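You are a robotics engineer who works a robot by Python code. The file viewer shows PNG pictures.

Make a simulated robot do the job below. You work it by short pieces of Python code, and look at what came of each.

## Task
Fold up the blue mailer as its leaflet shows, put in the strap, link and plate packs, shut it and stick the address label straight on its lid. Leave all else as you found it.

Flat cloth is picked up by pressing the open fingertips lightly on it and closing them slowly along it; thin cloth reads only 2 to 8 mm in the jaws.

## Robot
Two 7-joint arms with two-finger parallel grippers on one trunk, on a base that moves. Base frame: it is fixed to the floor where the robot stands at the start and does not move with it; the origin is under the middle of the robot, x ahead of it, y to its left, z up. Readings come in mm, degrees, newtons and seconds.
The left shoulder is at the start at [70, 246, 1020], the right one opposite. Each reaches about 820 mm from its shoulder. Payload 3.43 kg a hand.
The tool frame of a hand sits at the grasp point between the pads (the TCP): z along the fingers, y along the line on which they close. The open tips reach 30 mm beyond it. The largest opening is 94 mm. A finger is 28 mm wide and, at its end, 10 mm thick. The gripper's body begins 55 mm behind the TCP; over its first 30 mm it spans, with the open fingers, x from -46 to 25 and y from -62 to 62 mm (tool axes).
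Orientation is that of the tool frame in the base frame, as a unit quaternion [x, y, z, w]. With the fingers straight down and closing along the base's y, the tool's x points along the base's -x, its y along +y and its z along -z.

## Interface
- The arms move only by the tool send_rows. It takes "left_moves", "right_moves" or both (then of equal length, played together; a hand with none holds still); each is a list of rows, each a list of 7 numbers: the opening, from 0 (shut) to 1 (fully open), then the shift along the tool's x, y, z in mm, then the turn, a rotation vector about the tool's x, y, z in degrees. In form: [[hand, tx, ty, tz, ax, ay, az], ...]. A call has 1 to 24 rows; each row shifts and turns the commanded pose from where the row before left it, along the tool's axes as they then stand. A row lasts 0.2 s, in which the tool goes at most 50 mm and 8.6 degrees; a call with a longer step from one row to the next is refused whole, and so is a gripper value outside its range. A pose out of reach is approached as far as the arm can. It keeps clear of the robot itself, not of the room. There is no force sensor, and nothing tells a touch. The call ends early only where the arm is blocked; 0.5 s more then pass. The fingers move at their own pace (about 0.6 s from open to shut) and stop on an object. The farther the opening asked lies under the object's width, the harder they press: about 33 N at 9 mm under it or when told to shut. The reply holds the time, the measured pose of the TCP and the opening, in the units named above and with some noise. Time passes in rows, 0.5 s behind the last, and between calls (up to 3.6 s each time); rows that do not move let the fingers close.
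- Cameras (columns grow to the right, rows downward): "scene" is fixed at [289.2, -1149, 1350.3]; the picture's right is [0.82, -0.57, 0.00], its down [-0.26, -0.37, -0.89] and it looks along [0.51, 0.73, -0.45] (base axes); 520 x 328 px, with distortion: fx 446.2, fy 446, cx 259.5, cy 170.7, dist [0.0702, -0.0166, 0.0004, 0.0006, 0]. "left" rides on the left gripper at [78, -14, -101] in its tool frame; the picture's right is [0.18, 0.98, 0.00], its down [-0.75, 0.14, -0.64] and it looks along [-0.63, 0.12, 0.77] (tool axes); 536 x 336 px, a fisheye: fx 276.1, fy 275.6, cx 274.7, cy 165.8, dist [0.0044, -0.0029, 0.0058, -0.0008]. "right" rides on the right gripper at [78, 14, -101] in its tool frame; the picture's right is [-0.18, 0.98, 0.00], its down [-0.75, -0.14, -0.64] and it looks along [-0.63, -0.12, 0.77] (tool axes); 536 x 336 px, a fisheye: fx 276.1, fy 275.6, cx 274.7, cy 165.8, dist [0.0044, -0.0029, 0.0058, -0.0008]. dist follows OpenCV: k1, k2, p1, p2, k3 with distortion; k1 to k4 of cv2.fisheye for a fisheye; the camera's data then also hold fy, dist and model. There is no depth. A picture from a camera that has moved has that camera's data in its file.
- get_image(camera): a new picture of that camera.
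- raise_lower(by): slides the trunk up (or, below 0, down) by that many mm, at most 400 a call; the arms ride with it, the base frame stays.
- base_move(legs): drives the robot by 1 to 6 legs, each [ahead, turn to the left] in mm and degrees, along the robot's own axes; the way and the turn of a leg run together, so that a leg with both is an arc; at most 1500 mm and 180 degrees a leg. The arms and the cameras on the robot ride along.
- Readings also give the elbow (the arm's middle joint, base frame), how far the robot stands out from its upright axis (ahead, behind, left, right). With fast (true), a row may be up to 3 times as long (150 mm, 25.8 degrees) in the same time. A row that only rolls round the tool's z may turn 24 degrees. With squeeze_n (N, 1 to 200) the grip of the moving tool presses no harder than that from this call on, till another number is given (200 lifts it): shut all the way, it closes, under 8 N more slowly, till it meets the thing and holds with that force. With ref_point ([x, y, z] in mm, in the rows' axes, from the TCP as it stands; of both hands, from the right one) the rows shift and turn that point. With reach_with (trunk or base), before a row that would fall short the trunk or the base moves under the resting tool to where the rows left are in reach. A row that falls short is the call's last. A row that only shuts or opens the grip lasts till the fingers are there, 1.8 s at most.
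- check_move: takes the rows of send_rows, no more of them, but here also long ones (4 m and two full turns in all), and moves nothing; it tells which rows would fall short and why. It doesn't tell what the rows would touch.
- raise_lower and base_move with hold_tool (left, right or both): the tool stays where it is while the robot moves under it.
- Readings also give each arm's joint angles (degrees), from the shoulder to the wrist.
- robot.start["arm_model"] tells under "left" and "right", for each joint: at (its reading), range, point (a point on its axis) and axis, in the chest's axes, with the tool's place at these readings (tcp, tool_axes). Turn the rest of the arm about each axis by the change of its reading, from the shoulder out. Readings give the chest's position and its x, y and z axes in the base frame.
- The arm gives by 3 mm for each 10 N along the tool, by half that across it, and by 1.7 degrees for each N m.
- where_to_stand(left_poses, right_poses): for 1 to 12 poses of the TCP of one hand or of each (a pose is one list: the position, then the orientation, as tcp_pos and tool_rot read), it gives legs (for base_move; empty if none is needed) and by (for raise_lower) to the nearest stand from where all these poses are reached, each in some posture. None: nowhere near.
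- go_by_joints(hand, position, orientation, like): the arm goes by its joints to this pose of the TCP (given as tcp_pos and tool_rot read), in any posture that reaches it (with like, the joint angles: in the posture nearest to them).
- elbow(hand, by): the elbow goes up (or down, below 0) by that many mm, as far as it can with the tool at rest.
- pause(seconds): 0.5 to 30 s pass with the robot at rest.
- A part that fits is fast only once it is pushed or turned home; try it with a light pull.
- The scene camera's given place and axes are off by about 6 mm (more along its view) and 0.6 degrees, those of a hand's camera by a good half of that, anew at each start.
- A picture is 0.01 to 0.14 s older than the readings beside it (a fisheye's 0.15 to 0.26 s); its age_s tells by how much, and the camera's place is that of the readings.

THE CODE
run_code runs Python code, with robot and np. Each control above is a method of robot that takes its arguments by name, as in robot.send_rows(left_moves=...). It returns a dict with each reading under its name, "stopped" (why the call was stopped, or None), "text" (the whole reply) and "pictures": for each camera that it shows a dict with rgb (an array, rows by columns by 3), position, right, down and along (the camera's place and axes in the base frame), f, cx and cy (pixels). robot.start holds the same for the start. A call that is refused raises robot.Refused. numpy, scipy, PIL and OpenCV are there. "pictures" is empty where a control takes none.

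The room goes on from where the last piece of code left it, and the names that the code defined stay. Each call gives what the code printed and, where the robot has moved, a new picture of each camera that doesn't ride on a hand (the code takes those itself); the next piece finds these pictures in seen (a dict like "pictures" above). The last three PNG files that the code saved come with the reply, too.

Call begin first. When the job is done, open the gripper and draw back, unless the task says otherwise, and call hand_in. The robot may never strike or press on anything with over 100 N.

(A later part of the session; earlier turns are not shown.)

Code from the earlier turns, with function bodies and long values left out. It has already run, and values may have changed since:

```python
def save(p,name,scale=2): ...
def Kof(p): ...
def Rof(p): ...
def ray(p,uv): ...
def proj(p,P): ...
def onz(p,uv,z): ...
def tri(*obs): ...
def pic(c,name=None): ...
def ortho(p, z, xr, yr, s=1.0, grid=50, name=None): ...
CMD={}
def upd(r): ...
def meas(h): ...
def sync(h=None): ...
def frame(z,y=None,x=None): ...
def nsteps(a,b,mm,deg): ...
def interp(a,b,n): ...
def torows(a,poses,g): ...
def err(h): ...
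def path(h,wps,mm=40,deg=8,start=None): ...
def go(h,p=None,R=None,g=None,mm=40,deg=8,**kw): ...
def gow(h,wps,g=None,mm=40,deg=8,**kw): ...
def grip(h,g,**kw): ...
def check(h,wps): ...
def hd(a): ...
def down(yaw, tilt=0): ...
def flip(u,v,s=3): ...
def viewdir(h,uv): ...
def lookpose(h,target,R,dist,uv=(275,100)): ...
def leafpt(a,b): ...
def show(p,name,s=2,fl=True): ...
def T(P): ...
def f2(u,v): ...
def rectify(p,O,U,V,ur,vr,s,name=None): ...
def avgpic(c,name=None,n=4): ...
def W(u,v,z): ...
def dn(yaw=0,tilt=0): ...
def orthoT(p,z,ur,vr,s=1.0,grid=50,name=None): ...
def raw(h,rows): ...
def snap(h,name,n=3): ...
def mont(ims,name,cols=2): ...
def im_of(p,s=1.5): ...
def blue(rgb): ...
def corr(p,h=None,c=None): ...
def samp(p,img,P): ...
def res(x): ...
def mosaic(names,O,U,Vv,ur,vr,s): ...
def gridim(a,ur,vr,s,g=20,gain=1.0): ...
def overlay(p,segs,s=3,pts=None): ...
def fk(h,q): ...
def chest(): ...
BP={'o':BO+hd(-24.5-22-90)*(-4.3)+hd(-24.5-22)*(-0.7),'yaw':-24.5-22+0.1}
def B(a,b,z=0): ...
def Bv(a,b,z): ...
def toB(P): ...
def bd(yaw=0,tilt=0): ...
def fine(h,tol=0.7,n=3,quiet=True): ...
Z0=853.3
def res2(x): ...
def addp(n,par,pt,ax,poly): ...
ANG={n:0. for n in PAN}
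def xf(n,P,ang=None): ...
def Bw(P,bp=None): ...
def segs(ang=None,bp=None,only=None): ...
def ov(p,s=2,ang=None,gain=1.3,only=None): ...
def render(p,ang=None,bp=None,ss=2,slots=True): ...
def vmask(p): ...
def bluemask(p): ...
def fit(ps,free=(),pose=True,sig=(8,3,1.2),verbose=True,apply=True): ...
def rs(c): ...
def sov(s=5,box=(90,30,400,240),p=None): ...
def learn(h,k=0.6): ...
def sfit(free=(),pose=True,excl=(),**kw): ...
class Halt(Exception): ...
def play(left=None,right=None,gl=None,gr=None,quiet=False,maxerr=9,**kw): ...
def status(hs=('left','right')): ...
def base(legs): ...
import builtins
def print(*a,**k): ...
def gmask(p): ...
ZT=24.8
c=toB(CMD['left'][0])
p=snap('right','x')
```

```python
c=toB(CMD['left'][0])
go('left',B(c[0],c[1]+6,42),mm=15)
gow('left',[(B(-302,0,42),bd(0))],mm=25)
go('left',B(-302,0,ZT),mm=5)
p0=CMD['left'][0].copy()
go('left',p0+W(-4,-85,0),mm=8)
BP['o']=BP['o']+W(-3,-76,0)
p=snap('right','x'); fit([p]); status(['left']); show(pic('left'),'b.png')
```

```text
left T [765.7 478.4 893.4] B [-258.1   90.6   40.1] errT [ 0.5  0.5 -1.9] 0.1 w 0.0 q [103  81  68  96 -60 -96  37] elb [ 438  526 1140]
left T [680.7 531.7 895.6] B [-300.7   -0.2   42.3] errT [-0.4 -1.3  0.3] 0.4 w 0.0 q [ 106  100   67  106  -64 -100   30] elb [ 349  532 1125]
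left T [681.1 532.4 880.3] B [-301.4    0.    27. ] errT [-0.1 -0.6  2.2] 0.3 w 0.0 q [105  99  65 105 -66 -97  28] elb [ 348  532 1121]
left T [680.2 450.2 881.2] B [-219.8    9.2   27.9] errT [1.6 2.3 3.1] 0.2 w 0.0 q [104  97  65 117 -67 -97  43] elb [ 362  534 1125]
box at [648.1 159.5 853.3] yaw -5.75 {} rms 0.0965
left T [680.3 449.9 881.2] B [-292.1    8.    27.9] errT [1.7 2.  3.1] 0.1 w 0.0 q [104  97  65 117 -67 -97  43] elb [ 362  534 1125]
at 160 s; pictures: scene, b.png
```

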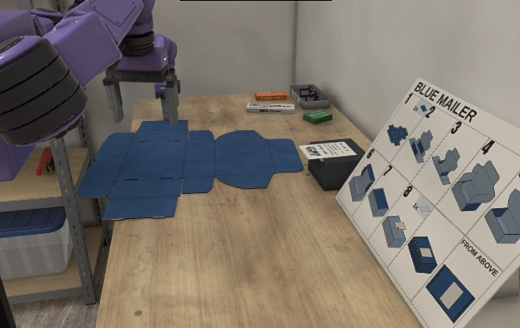

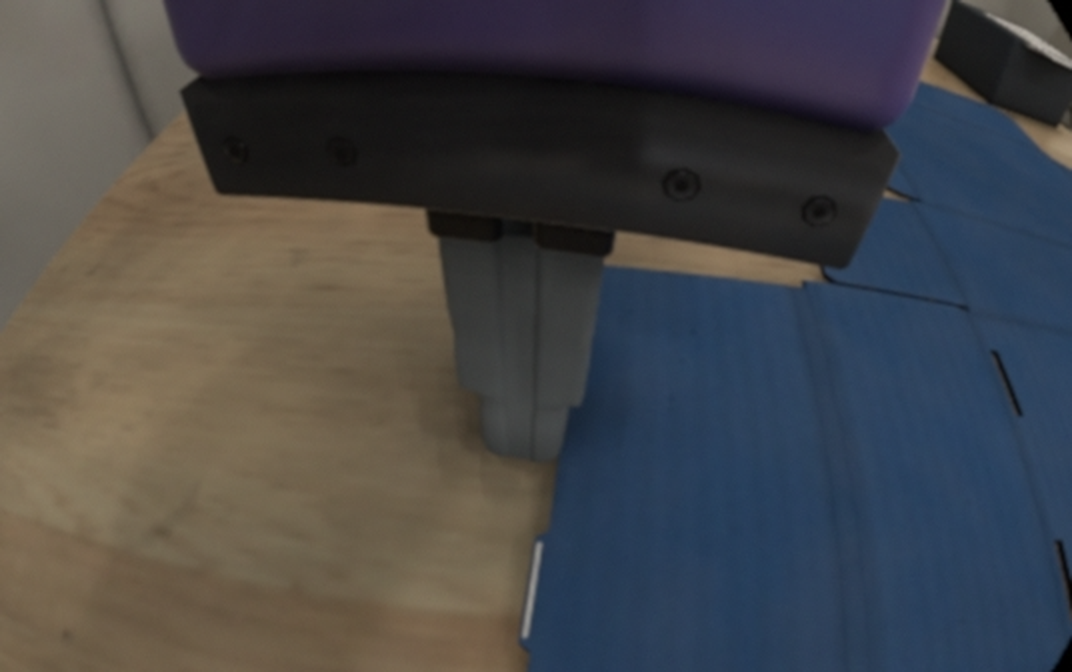

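```python
go('left',CMD['left'][0]+W(-20,-65,0),mm=8)
BP['o']=BP['o']+W(-8,-65,0); BP['yaw']+=3
go('left',CMD['left'][0]+W(0,8,15),mm=8)
p=snap('right','x'); fit([p]); ov(p).save('a.png')
```

```text
left T [661.7 385.4 879.8] B [-226.3   -5.2   26.5] errT [1.9 2.8 1.7] 0.1 w 0.0 q [104  96  64 128 -69 -97  55] elb [ 367  537 1129]
left T [660.7 388.6 891.9] B [-294.7   10.5   38.6] errT [ 1.2 -2.  -1.2] 0.4 w 0.0 q [ 105   97   65  128  -67 -100   55] elb [ 360  534 1124]
box at [647.7  89.9 853.3] yaw -1.5 {} rms 0.0987
at 164 s; pictures: scene, a.png
```

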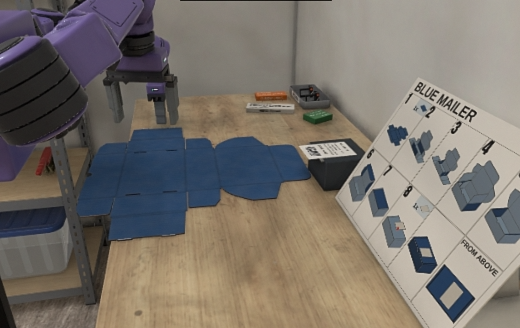

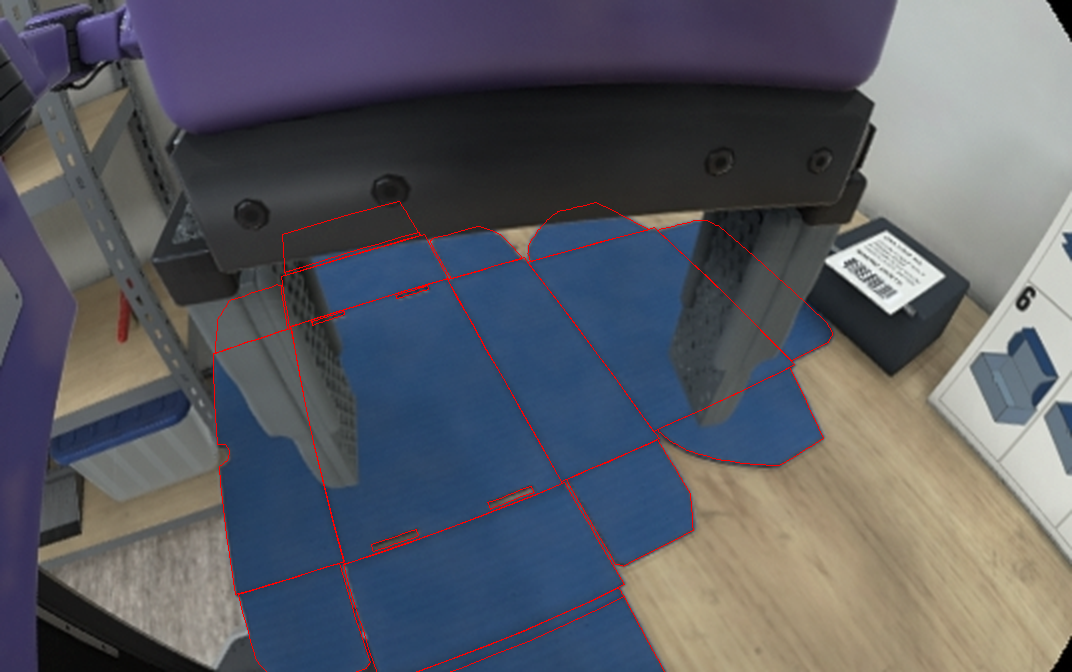

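```python
go('left',W(700,200,1000),bd(0),g=1)
go('right',W(700,-220,1050),dn(10,10))
base([[-150,0]])
def hold(h,a,b,R,depth=4.5,ztip=0,approach=60):
    go(h,B(a,b,ztip+30+approach),R,quiet=True); learn(h)
    go(h,B(a,b,ztip+36),mm=15,quiet=True); learn(h)
    go(h,B(a,b,ztip+30-depth),mm=5)
hold('left',-45,0,bd(0))
TB=2.8
def pushpose(C,R,off=(-14,0,30)): return (np.array(C)-R.apply(off),R)
def frontpose(th,a=60,r=55,gap=0):
    t=np.radians(th); d=np.array([0,-np.cos(t),np.sin(t)]); n=np.array([0,-np.sin(t),-np.cos(t)]); H=np.array([a,-76.2,0])
    if th>=45: C=H+r*d+(TB+gap)*n
    else: C=H+78*d+(TB+gap)*n+(78-r)*np.array([0,.707,-.707])
    return pushpose(Bw(C),bd(0,45))
pre=frontpose(-8); pre2=(pre[0]+Bv(0,-45,0),pre[1]); pre3=(pre2[0]+Bv(30,0,90),pre[1])
print(T(pre[0]),check('right',[pre3,pre2,pre]+[frontpose(t) for t in range(0,125,15)])['text'])
```

```text
left T [696.5 210.9 998.9] B [-121.4   47.8  145.6] errT [ 0.1 -1.2 -1.1] 0.4 w 93.9 q [ 114   63   74  127  -44 -107   95] elb [ 513  494 1193]
right T [ 705.3 -209.  1051.6] B [298.5  60.2 198.3] errT [ 1.6 -1.3  1.6] 0.2 w 94.1 q [ 116   68   82  131  -45 -109   88] elb [ 507 -504 1194]
None robot [153.7  -6.2] -0.3
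left T [648.9 135.5 883. ] B [-45.6   0.9  29.7] errT [0.9 0.6 4.2] 0.2 w 93.9 q [ 95  38  73 100 -62 -90  86] elb [ 458  400 1156]
[479.2  31.4 834.7] right hand would fall short: row 1, 2, 3 (row 1: joint 4 at its end (1 is at the shoulder); short by 191.0 mm and 26.0 degrees; another posture of the arm reaches the last pose; with reach_with the robot looks for a place from which the rows are in reach)
at 173 s; pictures: scene
```

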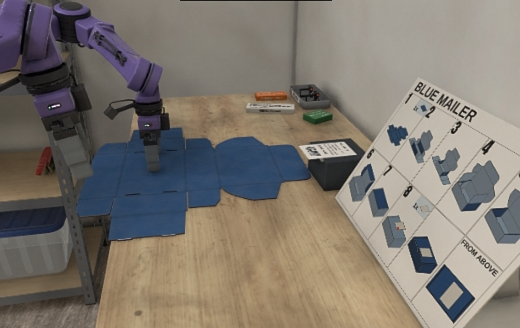

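```python
def frontpose(th,a=75,r=55,gap=0,yaw=0,tilt=45):
    t=np.radians(th); d=np.array([0,-np.cos(t),np.sin(t)]); n=np.array([0,-np.sin(t),-np.cos(t)]); H=np.array([a,-76.2,0]); s=np.radians(90-tilt)
    if th>=90-tilt: C=H+r*d+(TB+gap)*n
    else: C=H+78*d+(TB+gap)*n+(78-r)*np.array([0,np.cos(s),-np.sin(s)])
    return pushpose(Bw(C),bd(yaw,tilt))
status(['right'])
for yaw in (0,20):
  for tilt in(45,35):
    pre=frontpose(-8,yaw=yaw,tilt=tilt); pre2=(pre[0]+Bv(0,-45,0),pre[1]); pre3=(pre2[0]+Bv(140,0,70),pre[1]);pre25=(pre2[0]+Bv(140,0,0),pre[1])
    print(yaw,tilt,check('right',[pre3,pre25,pre2,pre]+[frontpose(t,yaw=yaw,tilt=tilt) for t in range(0,125,15)])['text'])
    print(yaw,tilt,check('right',[pre]+[frontpose(t,yaw=yaw,tilt=tilt) for t in range(0,125,15)])['text'])
```

```text
right T [ 554.6 -210.  1050.8] B [300.8 -90.4 197.5] errT [ 0.2 -2.2 -0.4] 0.0 w 94.1 q [ 116   68   82  131  -45 -109   88] elb [ 354 -504 1198]
0 45 right hand would fall short: row 1, 2, 3, 4, 5, 6, 7, 8 (row 1: joint 4 at its end (1 is at the shoulder); short by 157.0 mm and 28.0 degrees; another posture of the arm reaches the last pose; with reach_with the robot looks for a place from which the rows are in reach)
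0 45 every row is in reach
0 35 right hand would fall short: row 1, 2, 3, 4, 5, 6 (row 1: joint 4 at its end (1 is at the shoulder); short by 149.0 mm and 19.0 degrees; another posture of the arm reaches the last pose; with reach_with the robot looks for a place from which the rows are in reach)
0 35 every row is in reach
20 45 right hand would fall short: row 1, 2, 3, 4, 5, 6, 7, 8, 9, 10, 11 (row 1: joint 4 at its end (1 is at the shoulder); short by 153.0 mm and 28.0 degrees; another posture of the arm reaches the last pose; with reach_with the robot looks for a place from which the rows are in reach)
20 45 right hand would fall short: row 1, 2, 3 (row 1: joint 4 at its end (1 is at the shoulder); short by 201.0 mm and 24.0 degrees; another posture of the arm reaches the last pose; with reach_with the robot looks for a place from which the rows are in reach)
20 35 right hand would fall short: row 1, 2, 3, 4, 5, 6, 7, 8 (row 1: joint 4 at its end (1 is at the shoulder); short by 146.0 mm and 19.0 degrees; another posture of the arm reaches the last pose; with reach_with the robot looks for a place from which the rows are in reach)
20 35 every row is in reach
at 173 s; pictures: scene
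```

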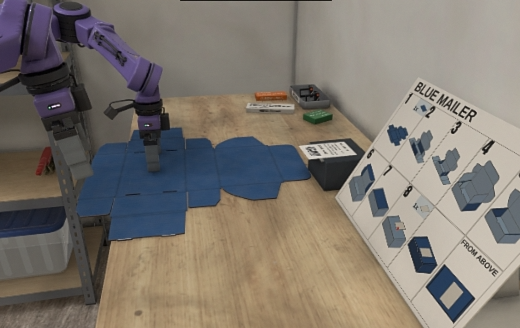

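```python
for q4 in(2,30,60,90,120,144):
    _,_,pts,_=fk('right',[100,40,80,q4,0,-90,0]); print(q4,round(np.linalg.norm(pts[5]-pts[1])),end='; ')
go('left',B(-45,0,70))
base([[-110,0]])
hold('left',-45,0,bd(0))
pre=frontpose(-8); pre2=(pre[0]+Bv(0,-35,0),pre[1]); pre3=(pre2[0]+Bv(30,0,80),pre[1])
print(check('right',[pre3,pre2,pre]+[frontpose(t) for t in range(0,125,15)])['text'])
```

```text
2 625; 30 618; 60 570; 90 484; 120 365; 144 253; left T [648.8 134.3 924.8] B [-44.3   0.8  71.5] errT [ 0.8 -0.7  1.5] 0.1 w 93.9 q [101  39  73 101 -55 -94  88] elb [ 456  403 1174]
None robot [40.7 -7.3] -0.1
left T [649.3 135.4 882.8] B [-45.4   1.3  29.5] errT [1.3 0.4 4. ] 0.2 w 93.8 q [ 92  22  74  65 -54 -92  68] elb [ 381  329 1144]
every row is in reach
at 179 s; pictures: scene
```

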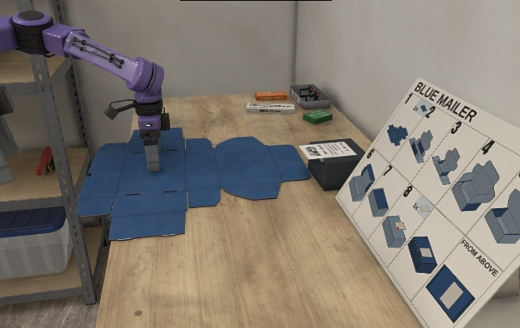

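```python
gow('right',[pre3,pre2],g=0); learn('right')
gow('right',[pre],mm=10); learn('right')
show(pic('right'),'a.png')
gow('right',[frontpose(t) for t in range(-5,46,5)],mm=10)
ANG['F']=45
p=snap('right','x'); pl=snap('left','y'); mont([ov(p),ov(pl)],'b.png',1); sov(box=(40,60,350,270)).save('c.png')
```

```text
right T [446.5  16.  833.9] B [  75.7 -200.5  -19.4] errT [ 2.4 -0.7 -0.8] 0.2 w 0.0 q [  89    9   60  117 -113 -106  158] elb [ 404 -264 1125]
right T [477.   17.7 834.2] B [  73.7 -170.   -19.1] errT [-2.1  1.3 -0.5] 0.0 w 0.0 q [  90   10   60  113 -115  -99  152] elb [ 403 -272 1125]
right T [497.1  16.8 899.4] B [  74.4 -149.9   46.1] errT [-1.8  0.6 -2.1] 0.1 w 0.0 q [  96   14   67  116 -107 -100  145] elb [ 404 -288 1158]
at 187 s; pictures: scene, a.png, b.png, c.png
```

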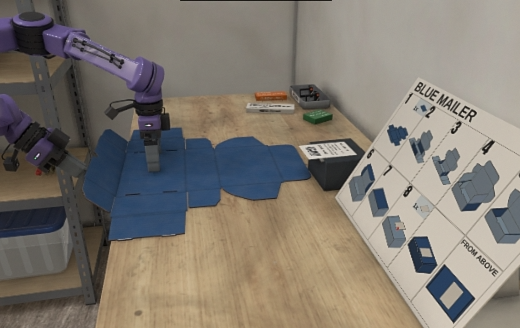

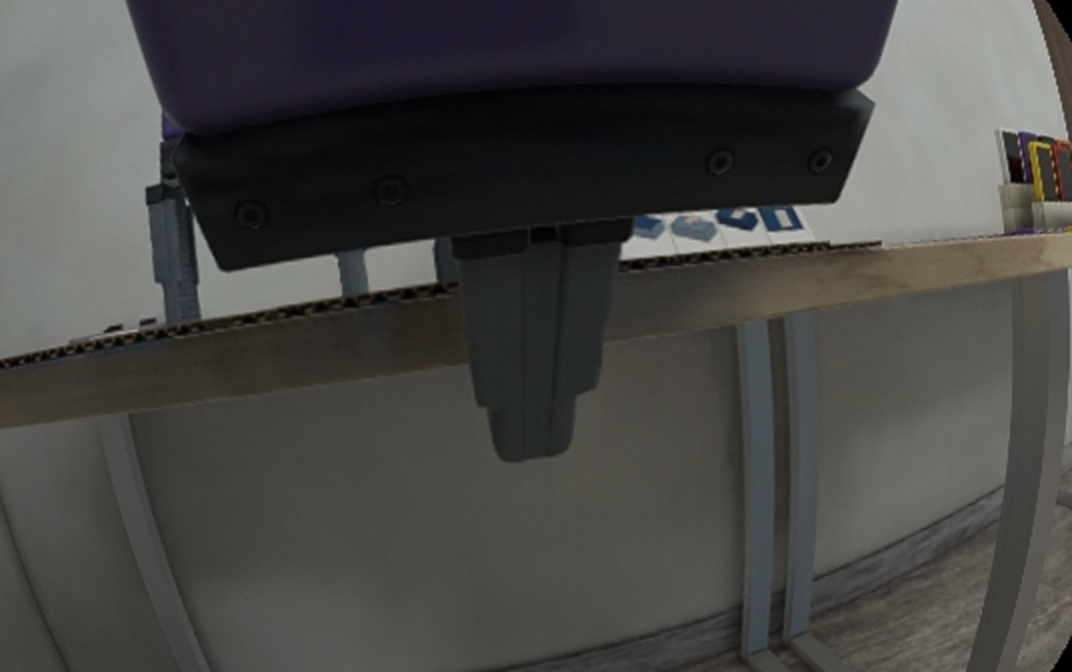

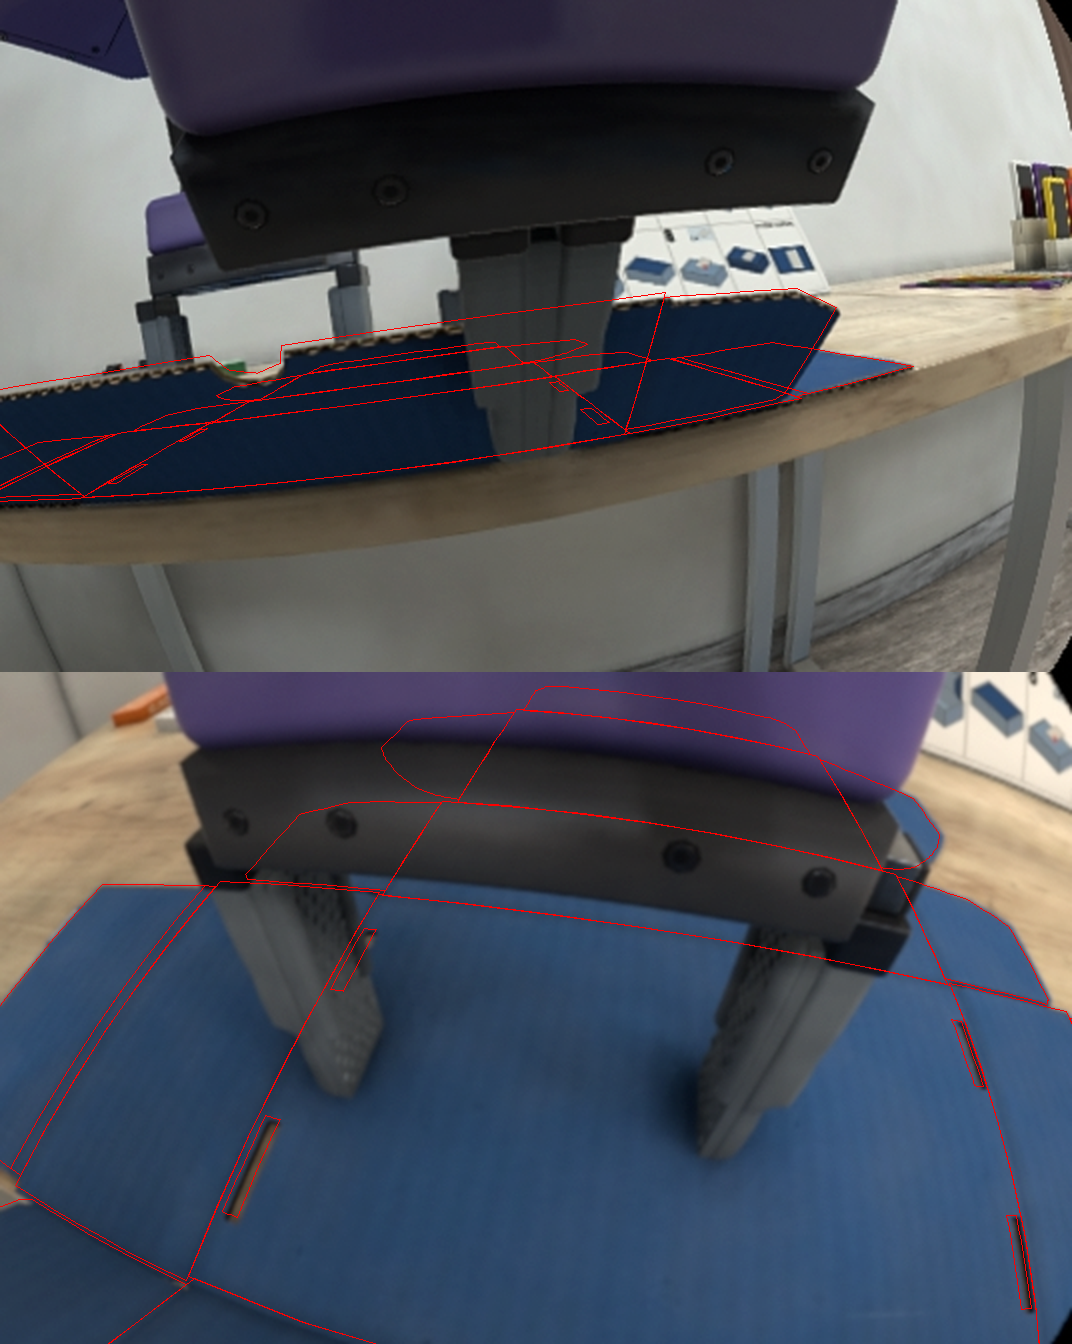

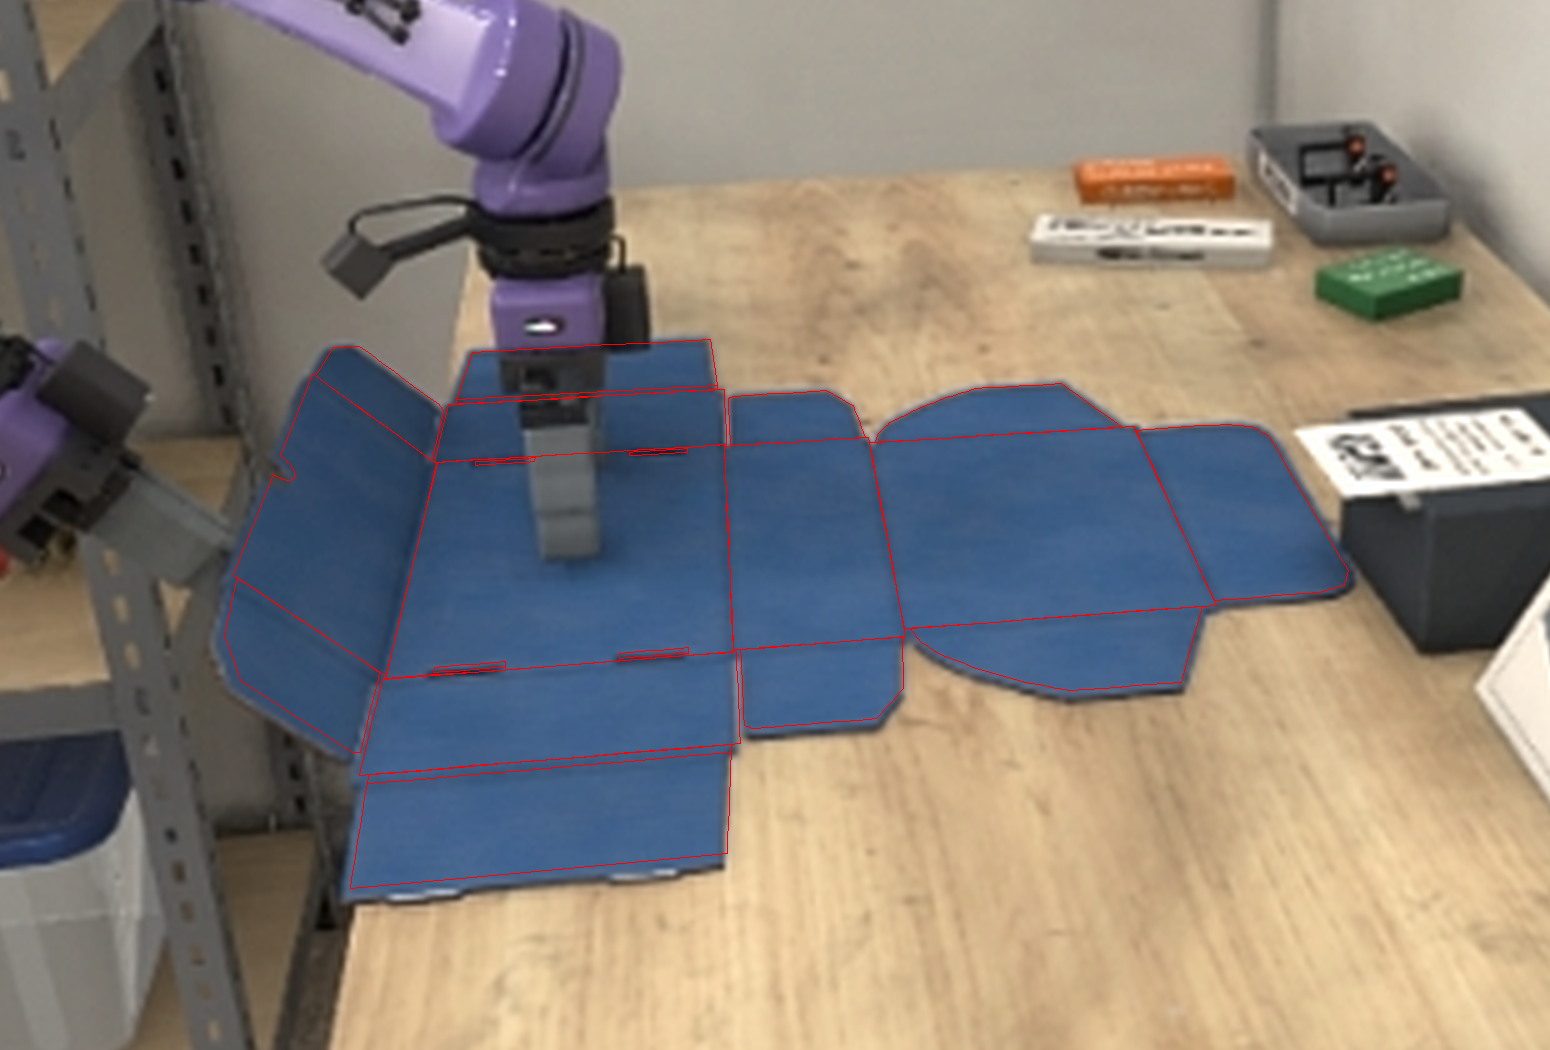

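```python
gow('right',[frontpose(t) for t in range(50,93,6)],mm=10)
ANG['F']=90; p=sfit(('F',),pose=False); i1=sov(3,(40,60,350,270),p)
gow('right',[frontpose(t) for t in (80,65,50,35,20,10)],mm=10)
ANG['F']=60; p=sfit(('F',),pose=False); i2=sov(3,(40,60,350,270),p); mont([i1,i2],'a.png',1)
upd(robot.pause(seconds=5)); sfit(('F',),pose=False);
```

```text
right T [538.5  15.5 919.8] B [  75.4 -108.5   66.5] errT [-0.3 -0.4  0.1] 0.3 w 0.0 q [  98   16   69  111 -106  -95  136] elb [ 401 -297 1169]
box at [647.7  89.9 853.3] yaw -1.5 {'F': np.float64(91.0)} rms 0.0638
right T [479.3  16.5 857.3] B [  75.  -167.7    4. ] errT [ 0.7  0.  -1.8] 0.1 w 0.0 q [  92   11   62  115 -112 -101  151] elb [ 403 -277 1141]
box at [647.7  89.9 853.3] yaw -1.5 {'F': np.float64(53.6)} rms 0.0633
box at [647.7  89.9 853.3] yaw -1.5 {'F': np.float64(53.5)} rms 0.0634
at 197 s; pictures: scene, a.png
```

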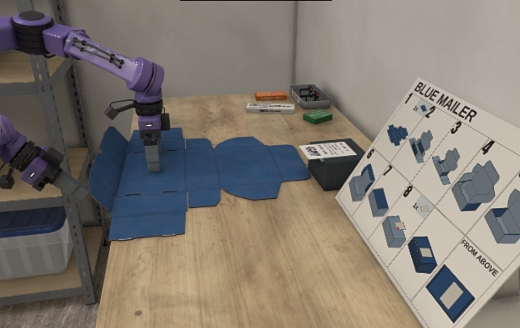

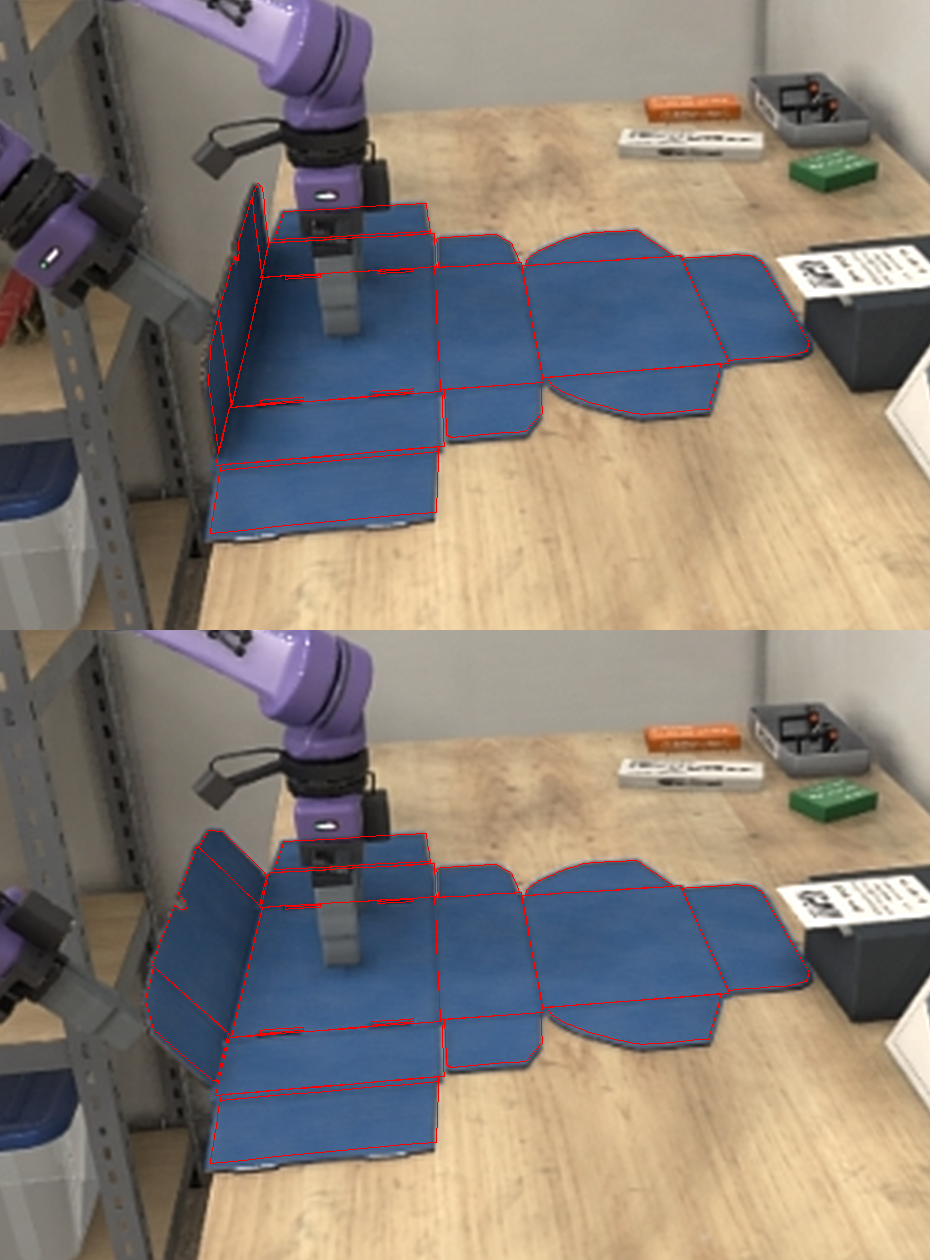

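```python
def arc(a,b,st=7): n=max(1,int(np.ceil(abs(b-a)/st))); return list(np.linspace(a,b,n+1))
gow('right',[frontpose(t) for t in arc(20,120)],mm=12)
ANG['F']=120; p=sfit(('F',),pose=False); i1=sov(3,(40,60,350,270),p)
gow('right',[frontpose(t) for t in arc(110,45,10)],mm=12)
ANG['F']=80; p=sfit(('F',),pose=False); i2=sov(3,(40,60,350,270),p); mont([i1,i2],'a.png',1)
```

```text
right T [563.3  14.  914.7] B [ 76.7 -83.7  61.4] errT [-1.4 -1.7  1.1] 0.1 w 0.0 q [  96   15   68  106 -110  -90  132] elb [ 398 -295 1167]
box at [647.7  89.9 853.3] yaw -1.5 {'F': np.float64(107.9)} rms 0.0684
right T [497.5  15.4 900.3] B [  75.9 -149.5   47. ] errT [-1.3 -0.8 -1.2] 0.1 w 0.0 q [  97   14   67  116 -106 -100  145] elb [ 401 -291 1165]
box at [647.7  89.9 853.3] yaw -1.5 {'F': np.float64(74.7)} rms 0.0635
at 203 s; pictures: scene, a.png
```

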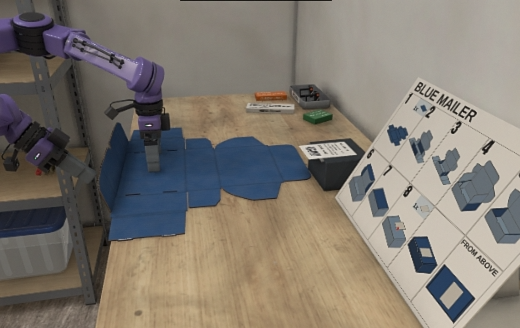

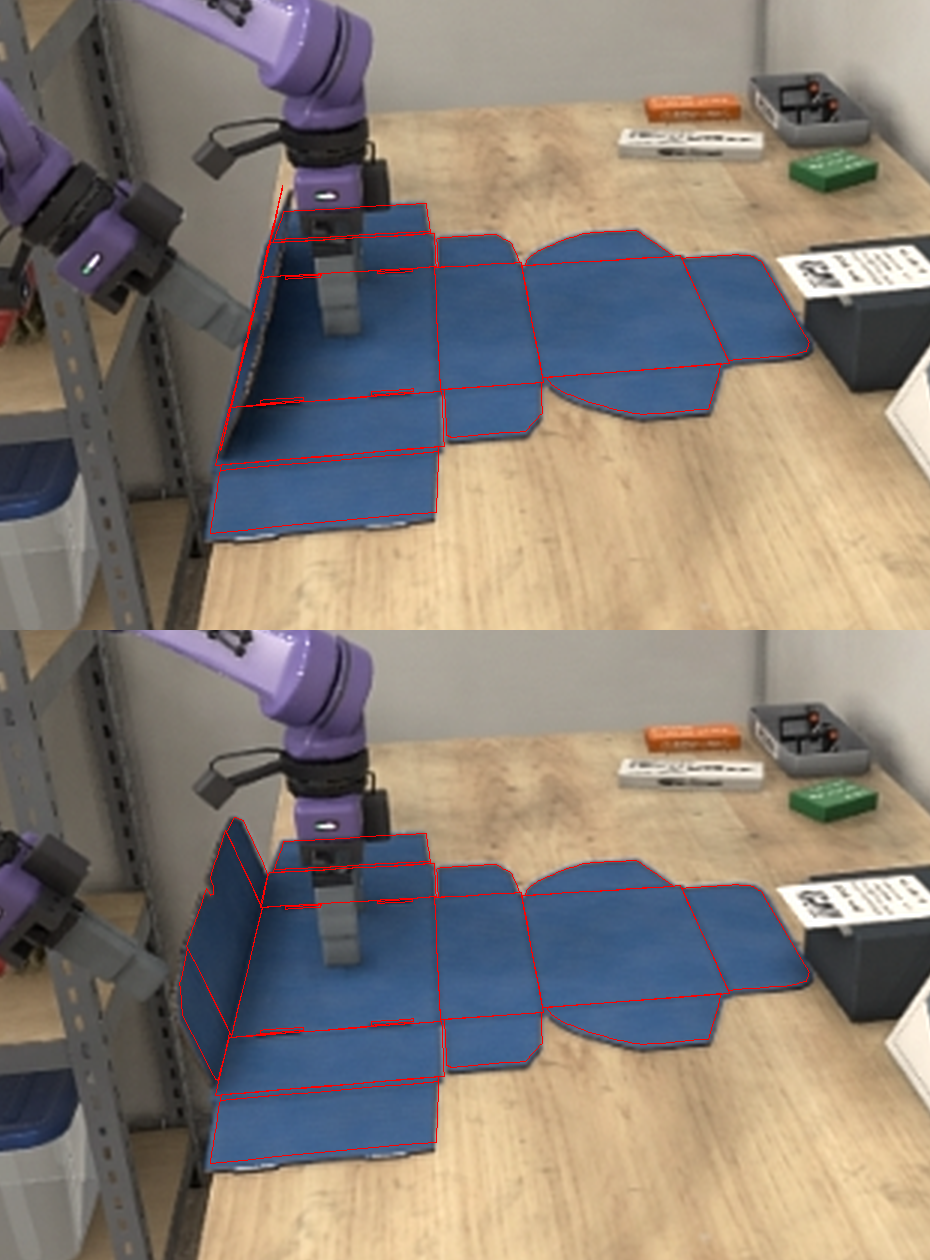

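```python
gow('right',[frontpose(t) for t in arc(55,134)],mm=12)
i1=sov(3,(40,60,350,270),None)
gow('right',[frontpose(t) for t in arc(125,55,10)],mm=12)
ANG['F']=88; p=sfit(('F',),pose=False); i2=sov(3,(40,60,350,270),p); mont([i1,i2],'a.png',1)
```

```text
right T [574.3  11.9 907.4] B [ 78.7 -72.7  54.1] errT [-1.6 -3.7  1.3] 0.1 w 0.0 q [  96   15   68  103 -110  -88  130] elb [ 400 -296 1161]
right T [507.1  16.9 907.2] B [  74.2 -139.9   53.9] errT [ 1.3  0.8 -0.9] 0.1 w 0.0 q [  98   14   67  115 -106  -99  143] elb [ 401 -292 1167]
box at [647.7  89.9 853.3] yaw -1.5 {'F': np.float64(85.3)} rms 0.0638
at 208 s; pictures: scene, a.png
```

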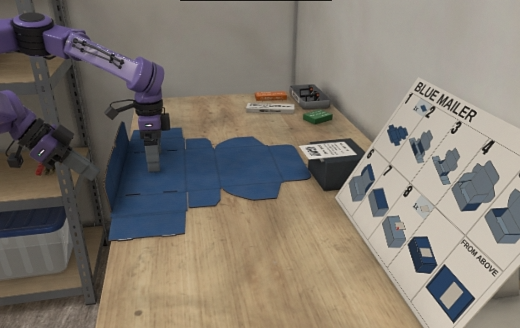

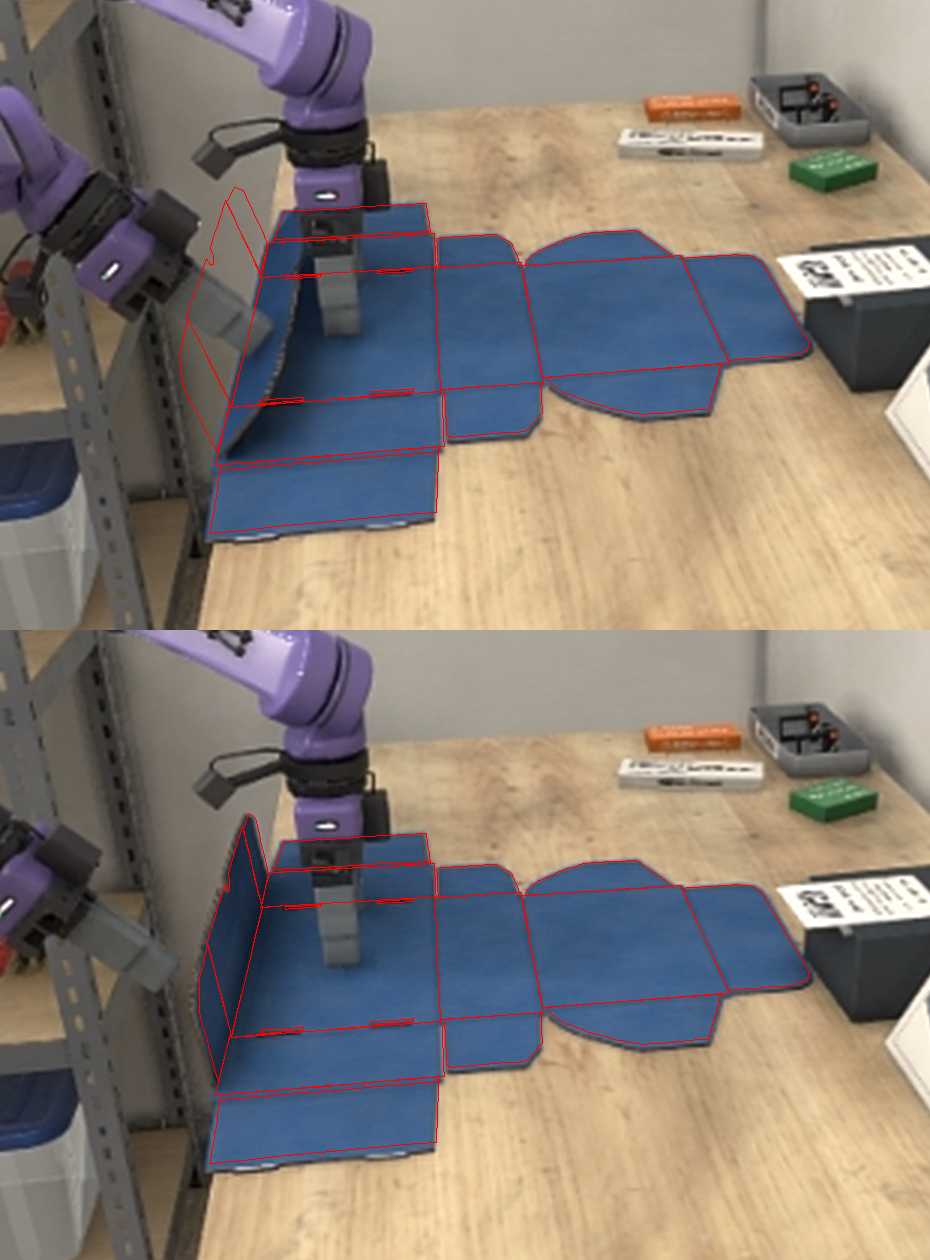

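```python
gow('right',[frontpose(t) for t in arc(70,138.5)],mm=12)
gow('right',[frontpose(t) for t in arc(128,55,10)],mm=12)
p=sfit(('F',),pose=False)
gow('right',[(CMD['right'][0]+Bv(60,-10,60),bd(20,30)),(B(260,-85,170),bd(85,10))],g=1)
p=snap('right','x'); fit([p],('F',)); ov(p,3).save('a.png')
```

```text
right T [577.3  16.1 905.1] B [ 74.4 -69.7  51.8] errT [-1.7  0.6  1.9] 0.1 w 0.0 q [  96   15   68  102 -110  -88  130] elb [ 400 -294 1161]
right T [506.1  15.4 908.6] B [  75.8 -140.9   55.3] errT [ 0.2 -0.8  0.5] 0.0 w 0.0 q [  99   14   67  116 -106  -98  144] elb [ 401 -291 1170]
box at [647.7  89.9 853.3] yaw -1.5 {'F': np.float64(92.1)} rms 0.064
right T [ 560.2 -170.7 1020.3] B [261.4 -85.1 167. ] errT [-0.1 -1.4 -3. ] 0.4 w 93.8 q [ 102   49   85   99  -44 -102   -2] elb [ 326 -446 1182]
box at [647.4  90.5 853.3] yaw -1.4 {'F': np.float64(82.3)} rms 0.089
at 217 s; pictures: scene, a.png
```

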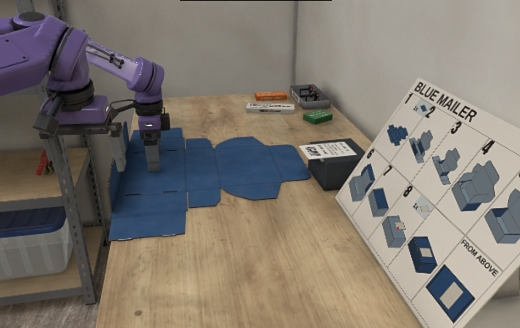

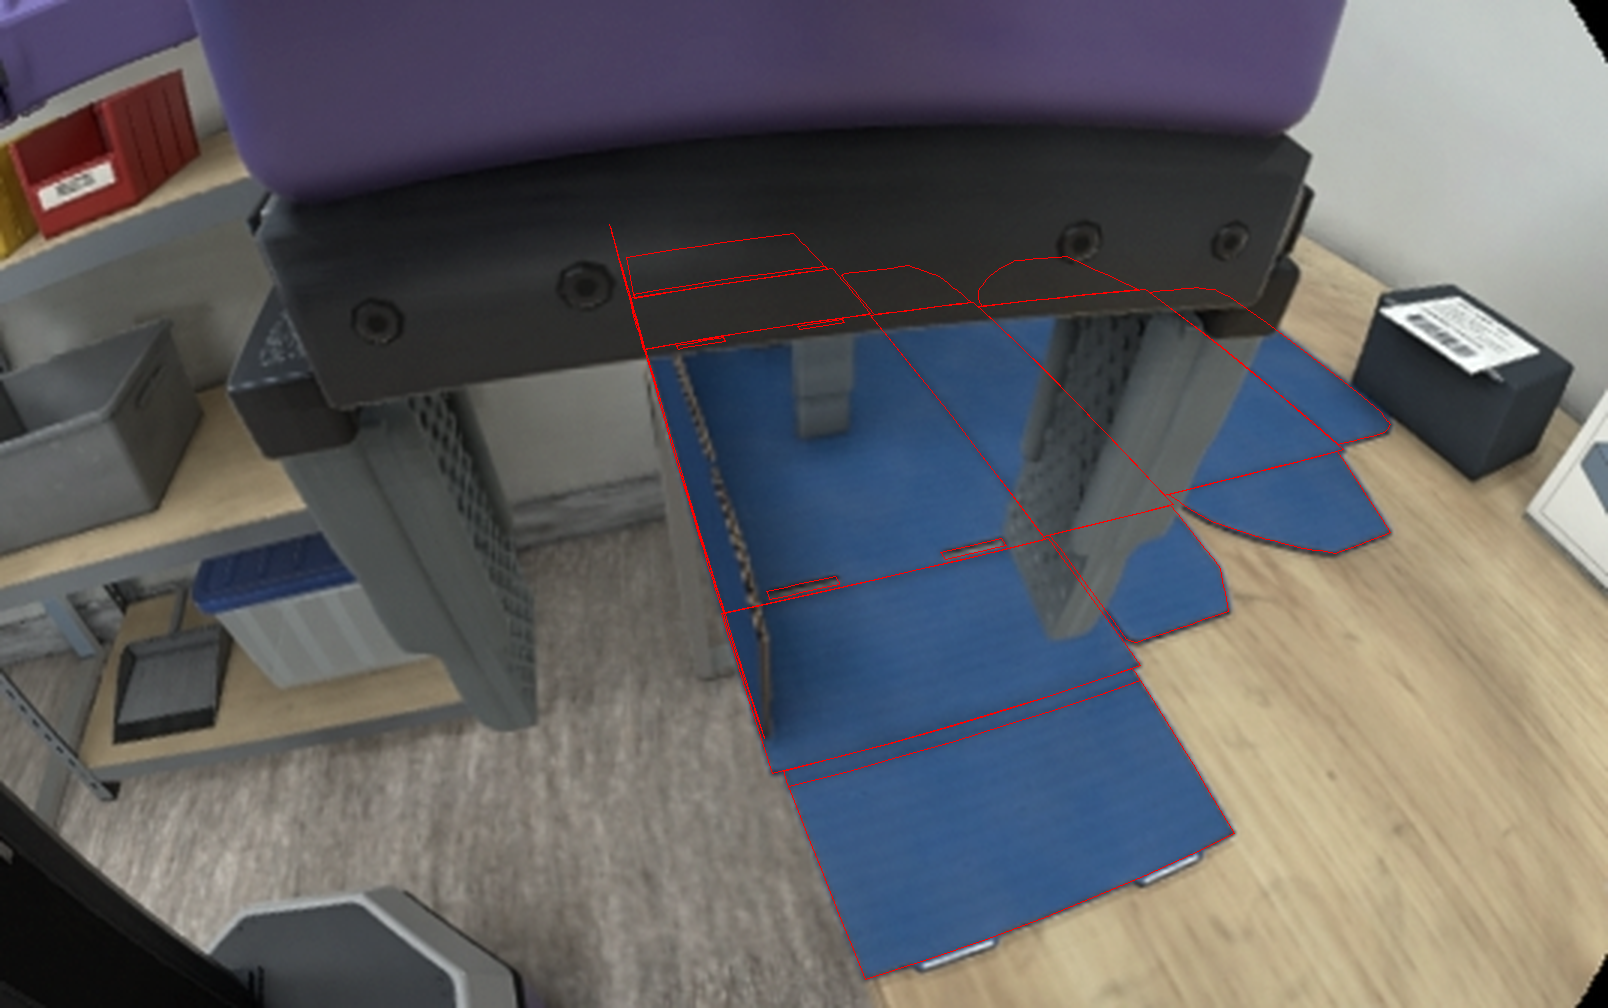

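```python
def px(p,u,v,s=3):
    return (535.5-u/s,335.5-v/s) if p['model']=='fisheye' else (u/s-.5,v/s-.5)
def pt(p,uvs,z,s=3): return toB(onz(corr(p),[px(p,u,v,s) for u,v in uvs],Z0+z))
print(pt(p,[(680,372),(705,440),(735,530),(757,605)],77.5))
def topview(p,z,ar=(-200,200),br=(-130,130),s=3.5,g=20,gain=1.6):
    a=np.array(rectify(corr(p),B(0,0,z),Bv(1,0,0),Bv(0,1,0),ar,br,s)); return gridim(a,ar,br,s,g,gain)
topview(p,77,(0,220),(-120,-30),6,10).save('a.png')
```

```text
[[ 50.7 -74.7  77.5]
 [103.5 -74.3  77.5]
 [156.1 -75.   77.5]
 [190.5 -76.4  77.5]]
at 217 s; pictures: a.png
```

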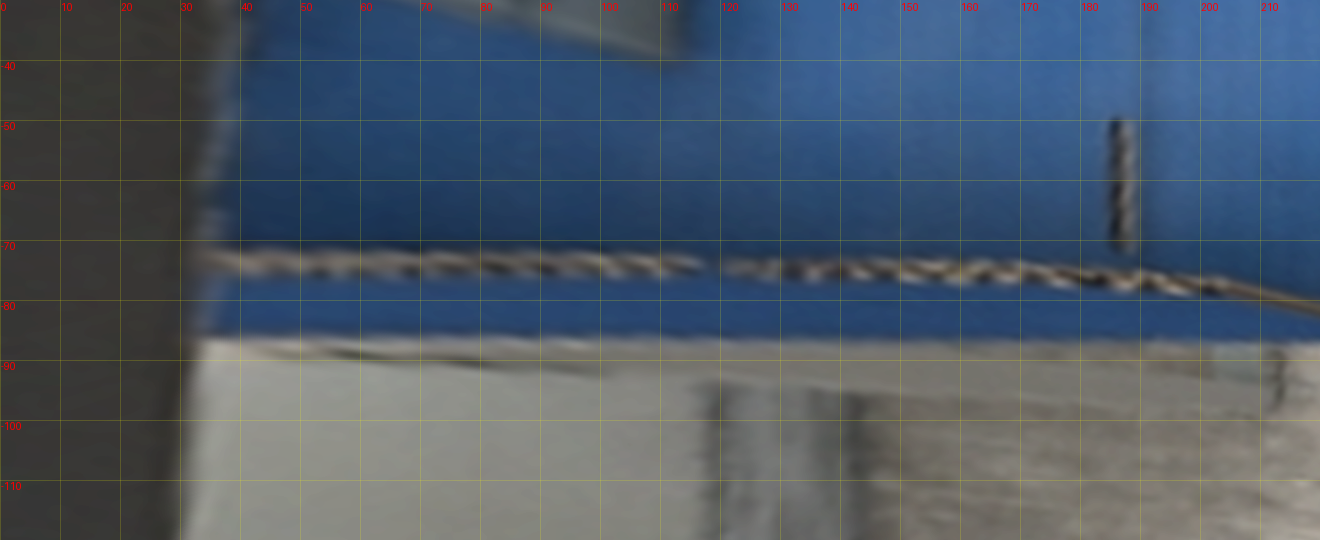

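```python
VIEWF=(B(260,-85,170),bd(85,10))
gow('right',[(B(150,-50,170),bd(10,0)),(B(88,-48,135),bd(0,0))],g=0); learn('right')
go('right',B(88,-50,90),mm=12); learn('right')
go('right',B(88,-71.5,90),mm=5)
go('right',B(88,-50,90),mm=6)
gow('right',[(B(88,-50,135),None),(B(150,-50,170),bd(10,0))]); go('right',*VIEWF,g=1)
p=snap('right','x'); topview(p,77,(0,220),(-120,-30),6,10).save('a.png')
```

```text
right T [597.6  -0.4 988.2] B [ 91.3 -49.2 134.9] errT [-1.2 -3.3 -0.1] 0.2 w 0.0 q [110   7  66  69 -35 -95  85] elb [ 393 -256 1228]
right T [596.9   2.8 942. ] B [ 88.1 -49.9  88.7] errT [ 0.1 -0.1 -1.3] 0.3 w 0.0 q [107   7  64  69 -39 -89  83] elb [ 395 -253 1208]
right T [577.6   5.  943.7] B [ 86.  -69.1  90.4] errT [2.4 2.  0.4] 0.3 w 0.0 q [108   8  64  75 -40 -88  86] elb [ 395 -262 1213]
right T [598.8   5.8 945.3] B [ 85.1 -48.   92. ] errT [2.1 2.9 2. ] 0.1 w 0.0 q [106   6  64  69 -39 -89  83] elb [ 398 -253 1209]
right T [ 594.9  -56.  1025.6] B [146.9 -51.5 172.3] errT [-1.4  3.1  2.3] 0.5 w 0.0 q [114  18  68  78 -35 -99  75] elb [ 379 -314 1245]
right T [ 560.9 -167.9 1025.4] B [259.  -84.7 172.1] errT [0.4 1.  2.1] 0.4 w 94.1 q [ 103   48   86   99  -43 -103   -1] elb [ 327 -443 1186]
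at 228 s; pictures: scene, a.png
```

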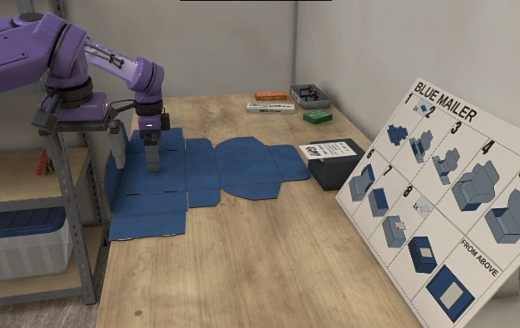

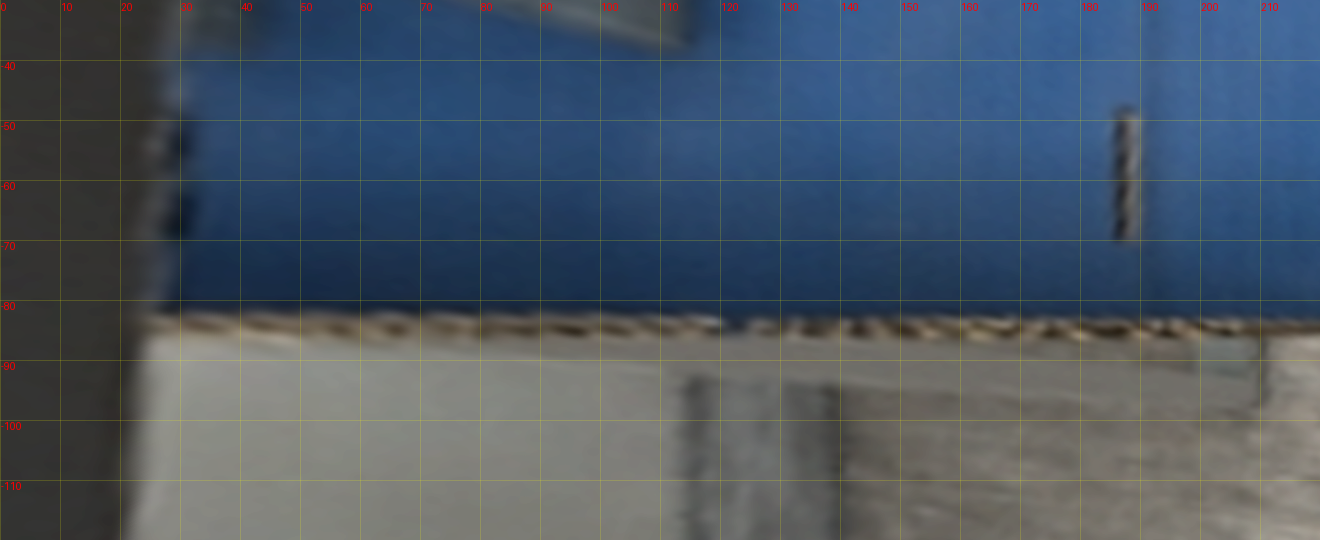

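```python
gow('right',[(B(150,-110,160),bd(10,0)),(B(88,-112,135),bd(0,0))],g=0); learn('right')
go('right',B(88,-112,95),mm=12); learn('right')
go('right',B(88,-92,95),mm=4)
go('right',B(88,-112,95),mm=6)
gow('right',[(B(88,-112,135),None),(B(150,-110,170),bd(10,0))]); go('right',*VIEWF,g=1)
p=snap('right','x'); topview(p,77,(0,220),(-120,-30),6,10).save('a.png')
```

```text
right T [532.7   5.4 988. ] B [  85.9 -114.1  134.7] errT [-2.   2.1 -0.3] 0.1 w 0.3 q [115  13  67  88 -38 -90  94] elb [ 380 -283 1249]
right T [535.1   5.3 947.2] B [  86.  -111.7   93.9] errT [ 0.3  2.  -1.1] 0.2 w 0.3 q [111  12  65  87 -43 -85  93] elb [ 389 -282 1230]
right T [557.5   2.5 950.3] B [ 88.6 -89.2  97. ] errT [ 2.8 -0.6  2. ] 0.1 w 0.3 q [110  11  65  82 -42 -87  90] elb [ 392 -278 1226]
right T [535.8   2.6 948.8] B [  88.7 -111.    95.5] errT [ 1.  -0.7  0.5] 0.2 w 0.3 q [111  13  65  88 -43 -86  93] elb [ 387 -285 1230]
right T [ 537.4  -57.1 1024.3] B [ 148.3 -109.   171. ] errT [1.  1.6 1. ] 0.1 w 0.3 q [118  24  69  94 -36 -96  83] elb [ 362 -341 1258]
right T [ 562.  -168.2 1023.7] B [259.3 -83.6 170.4] errT [1.4 0.7 0.4] 0.2 w 93.9 q [ 103   48   86   98  -43 -103   -1] elb [ 325 -446 1183]
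at 239 s; pictures: scene, a.png
```

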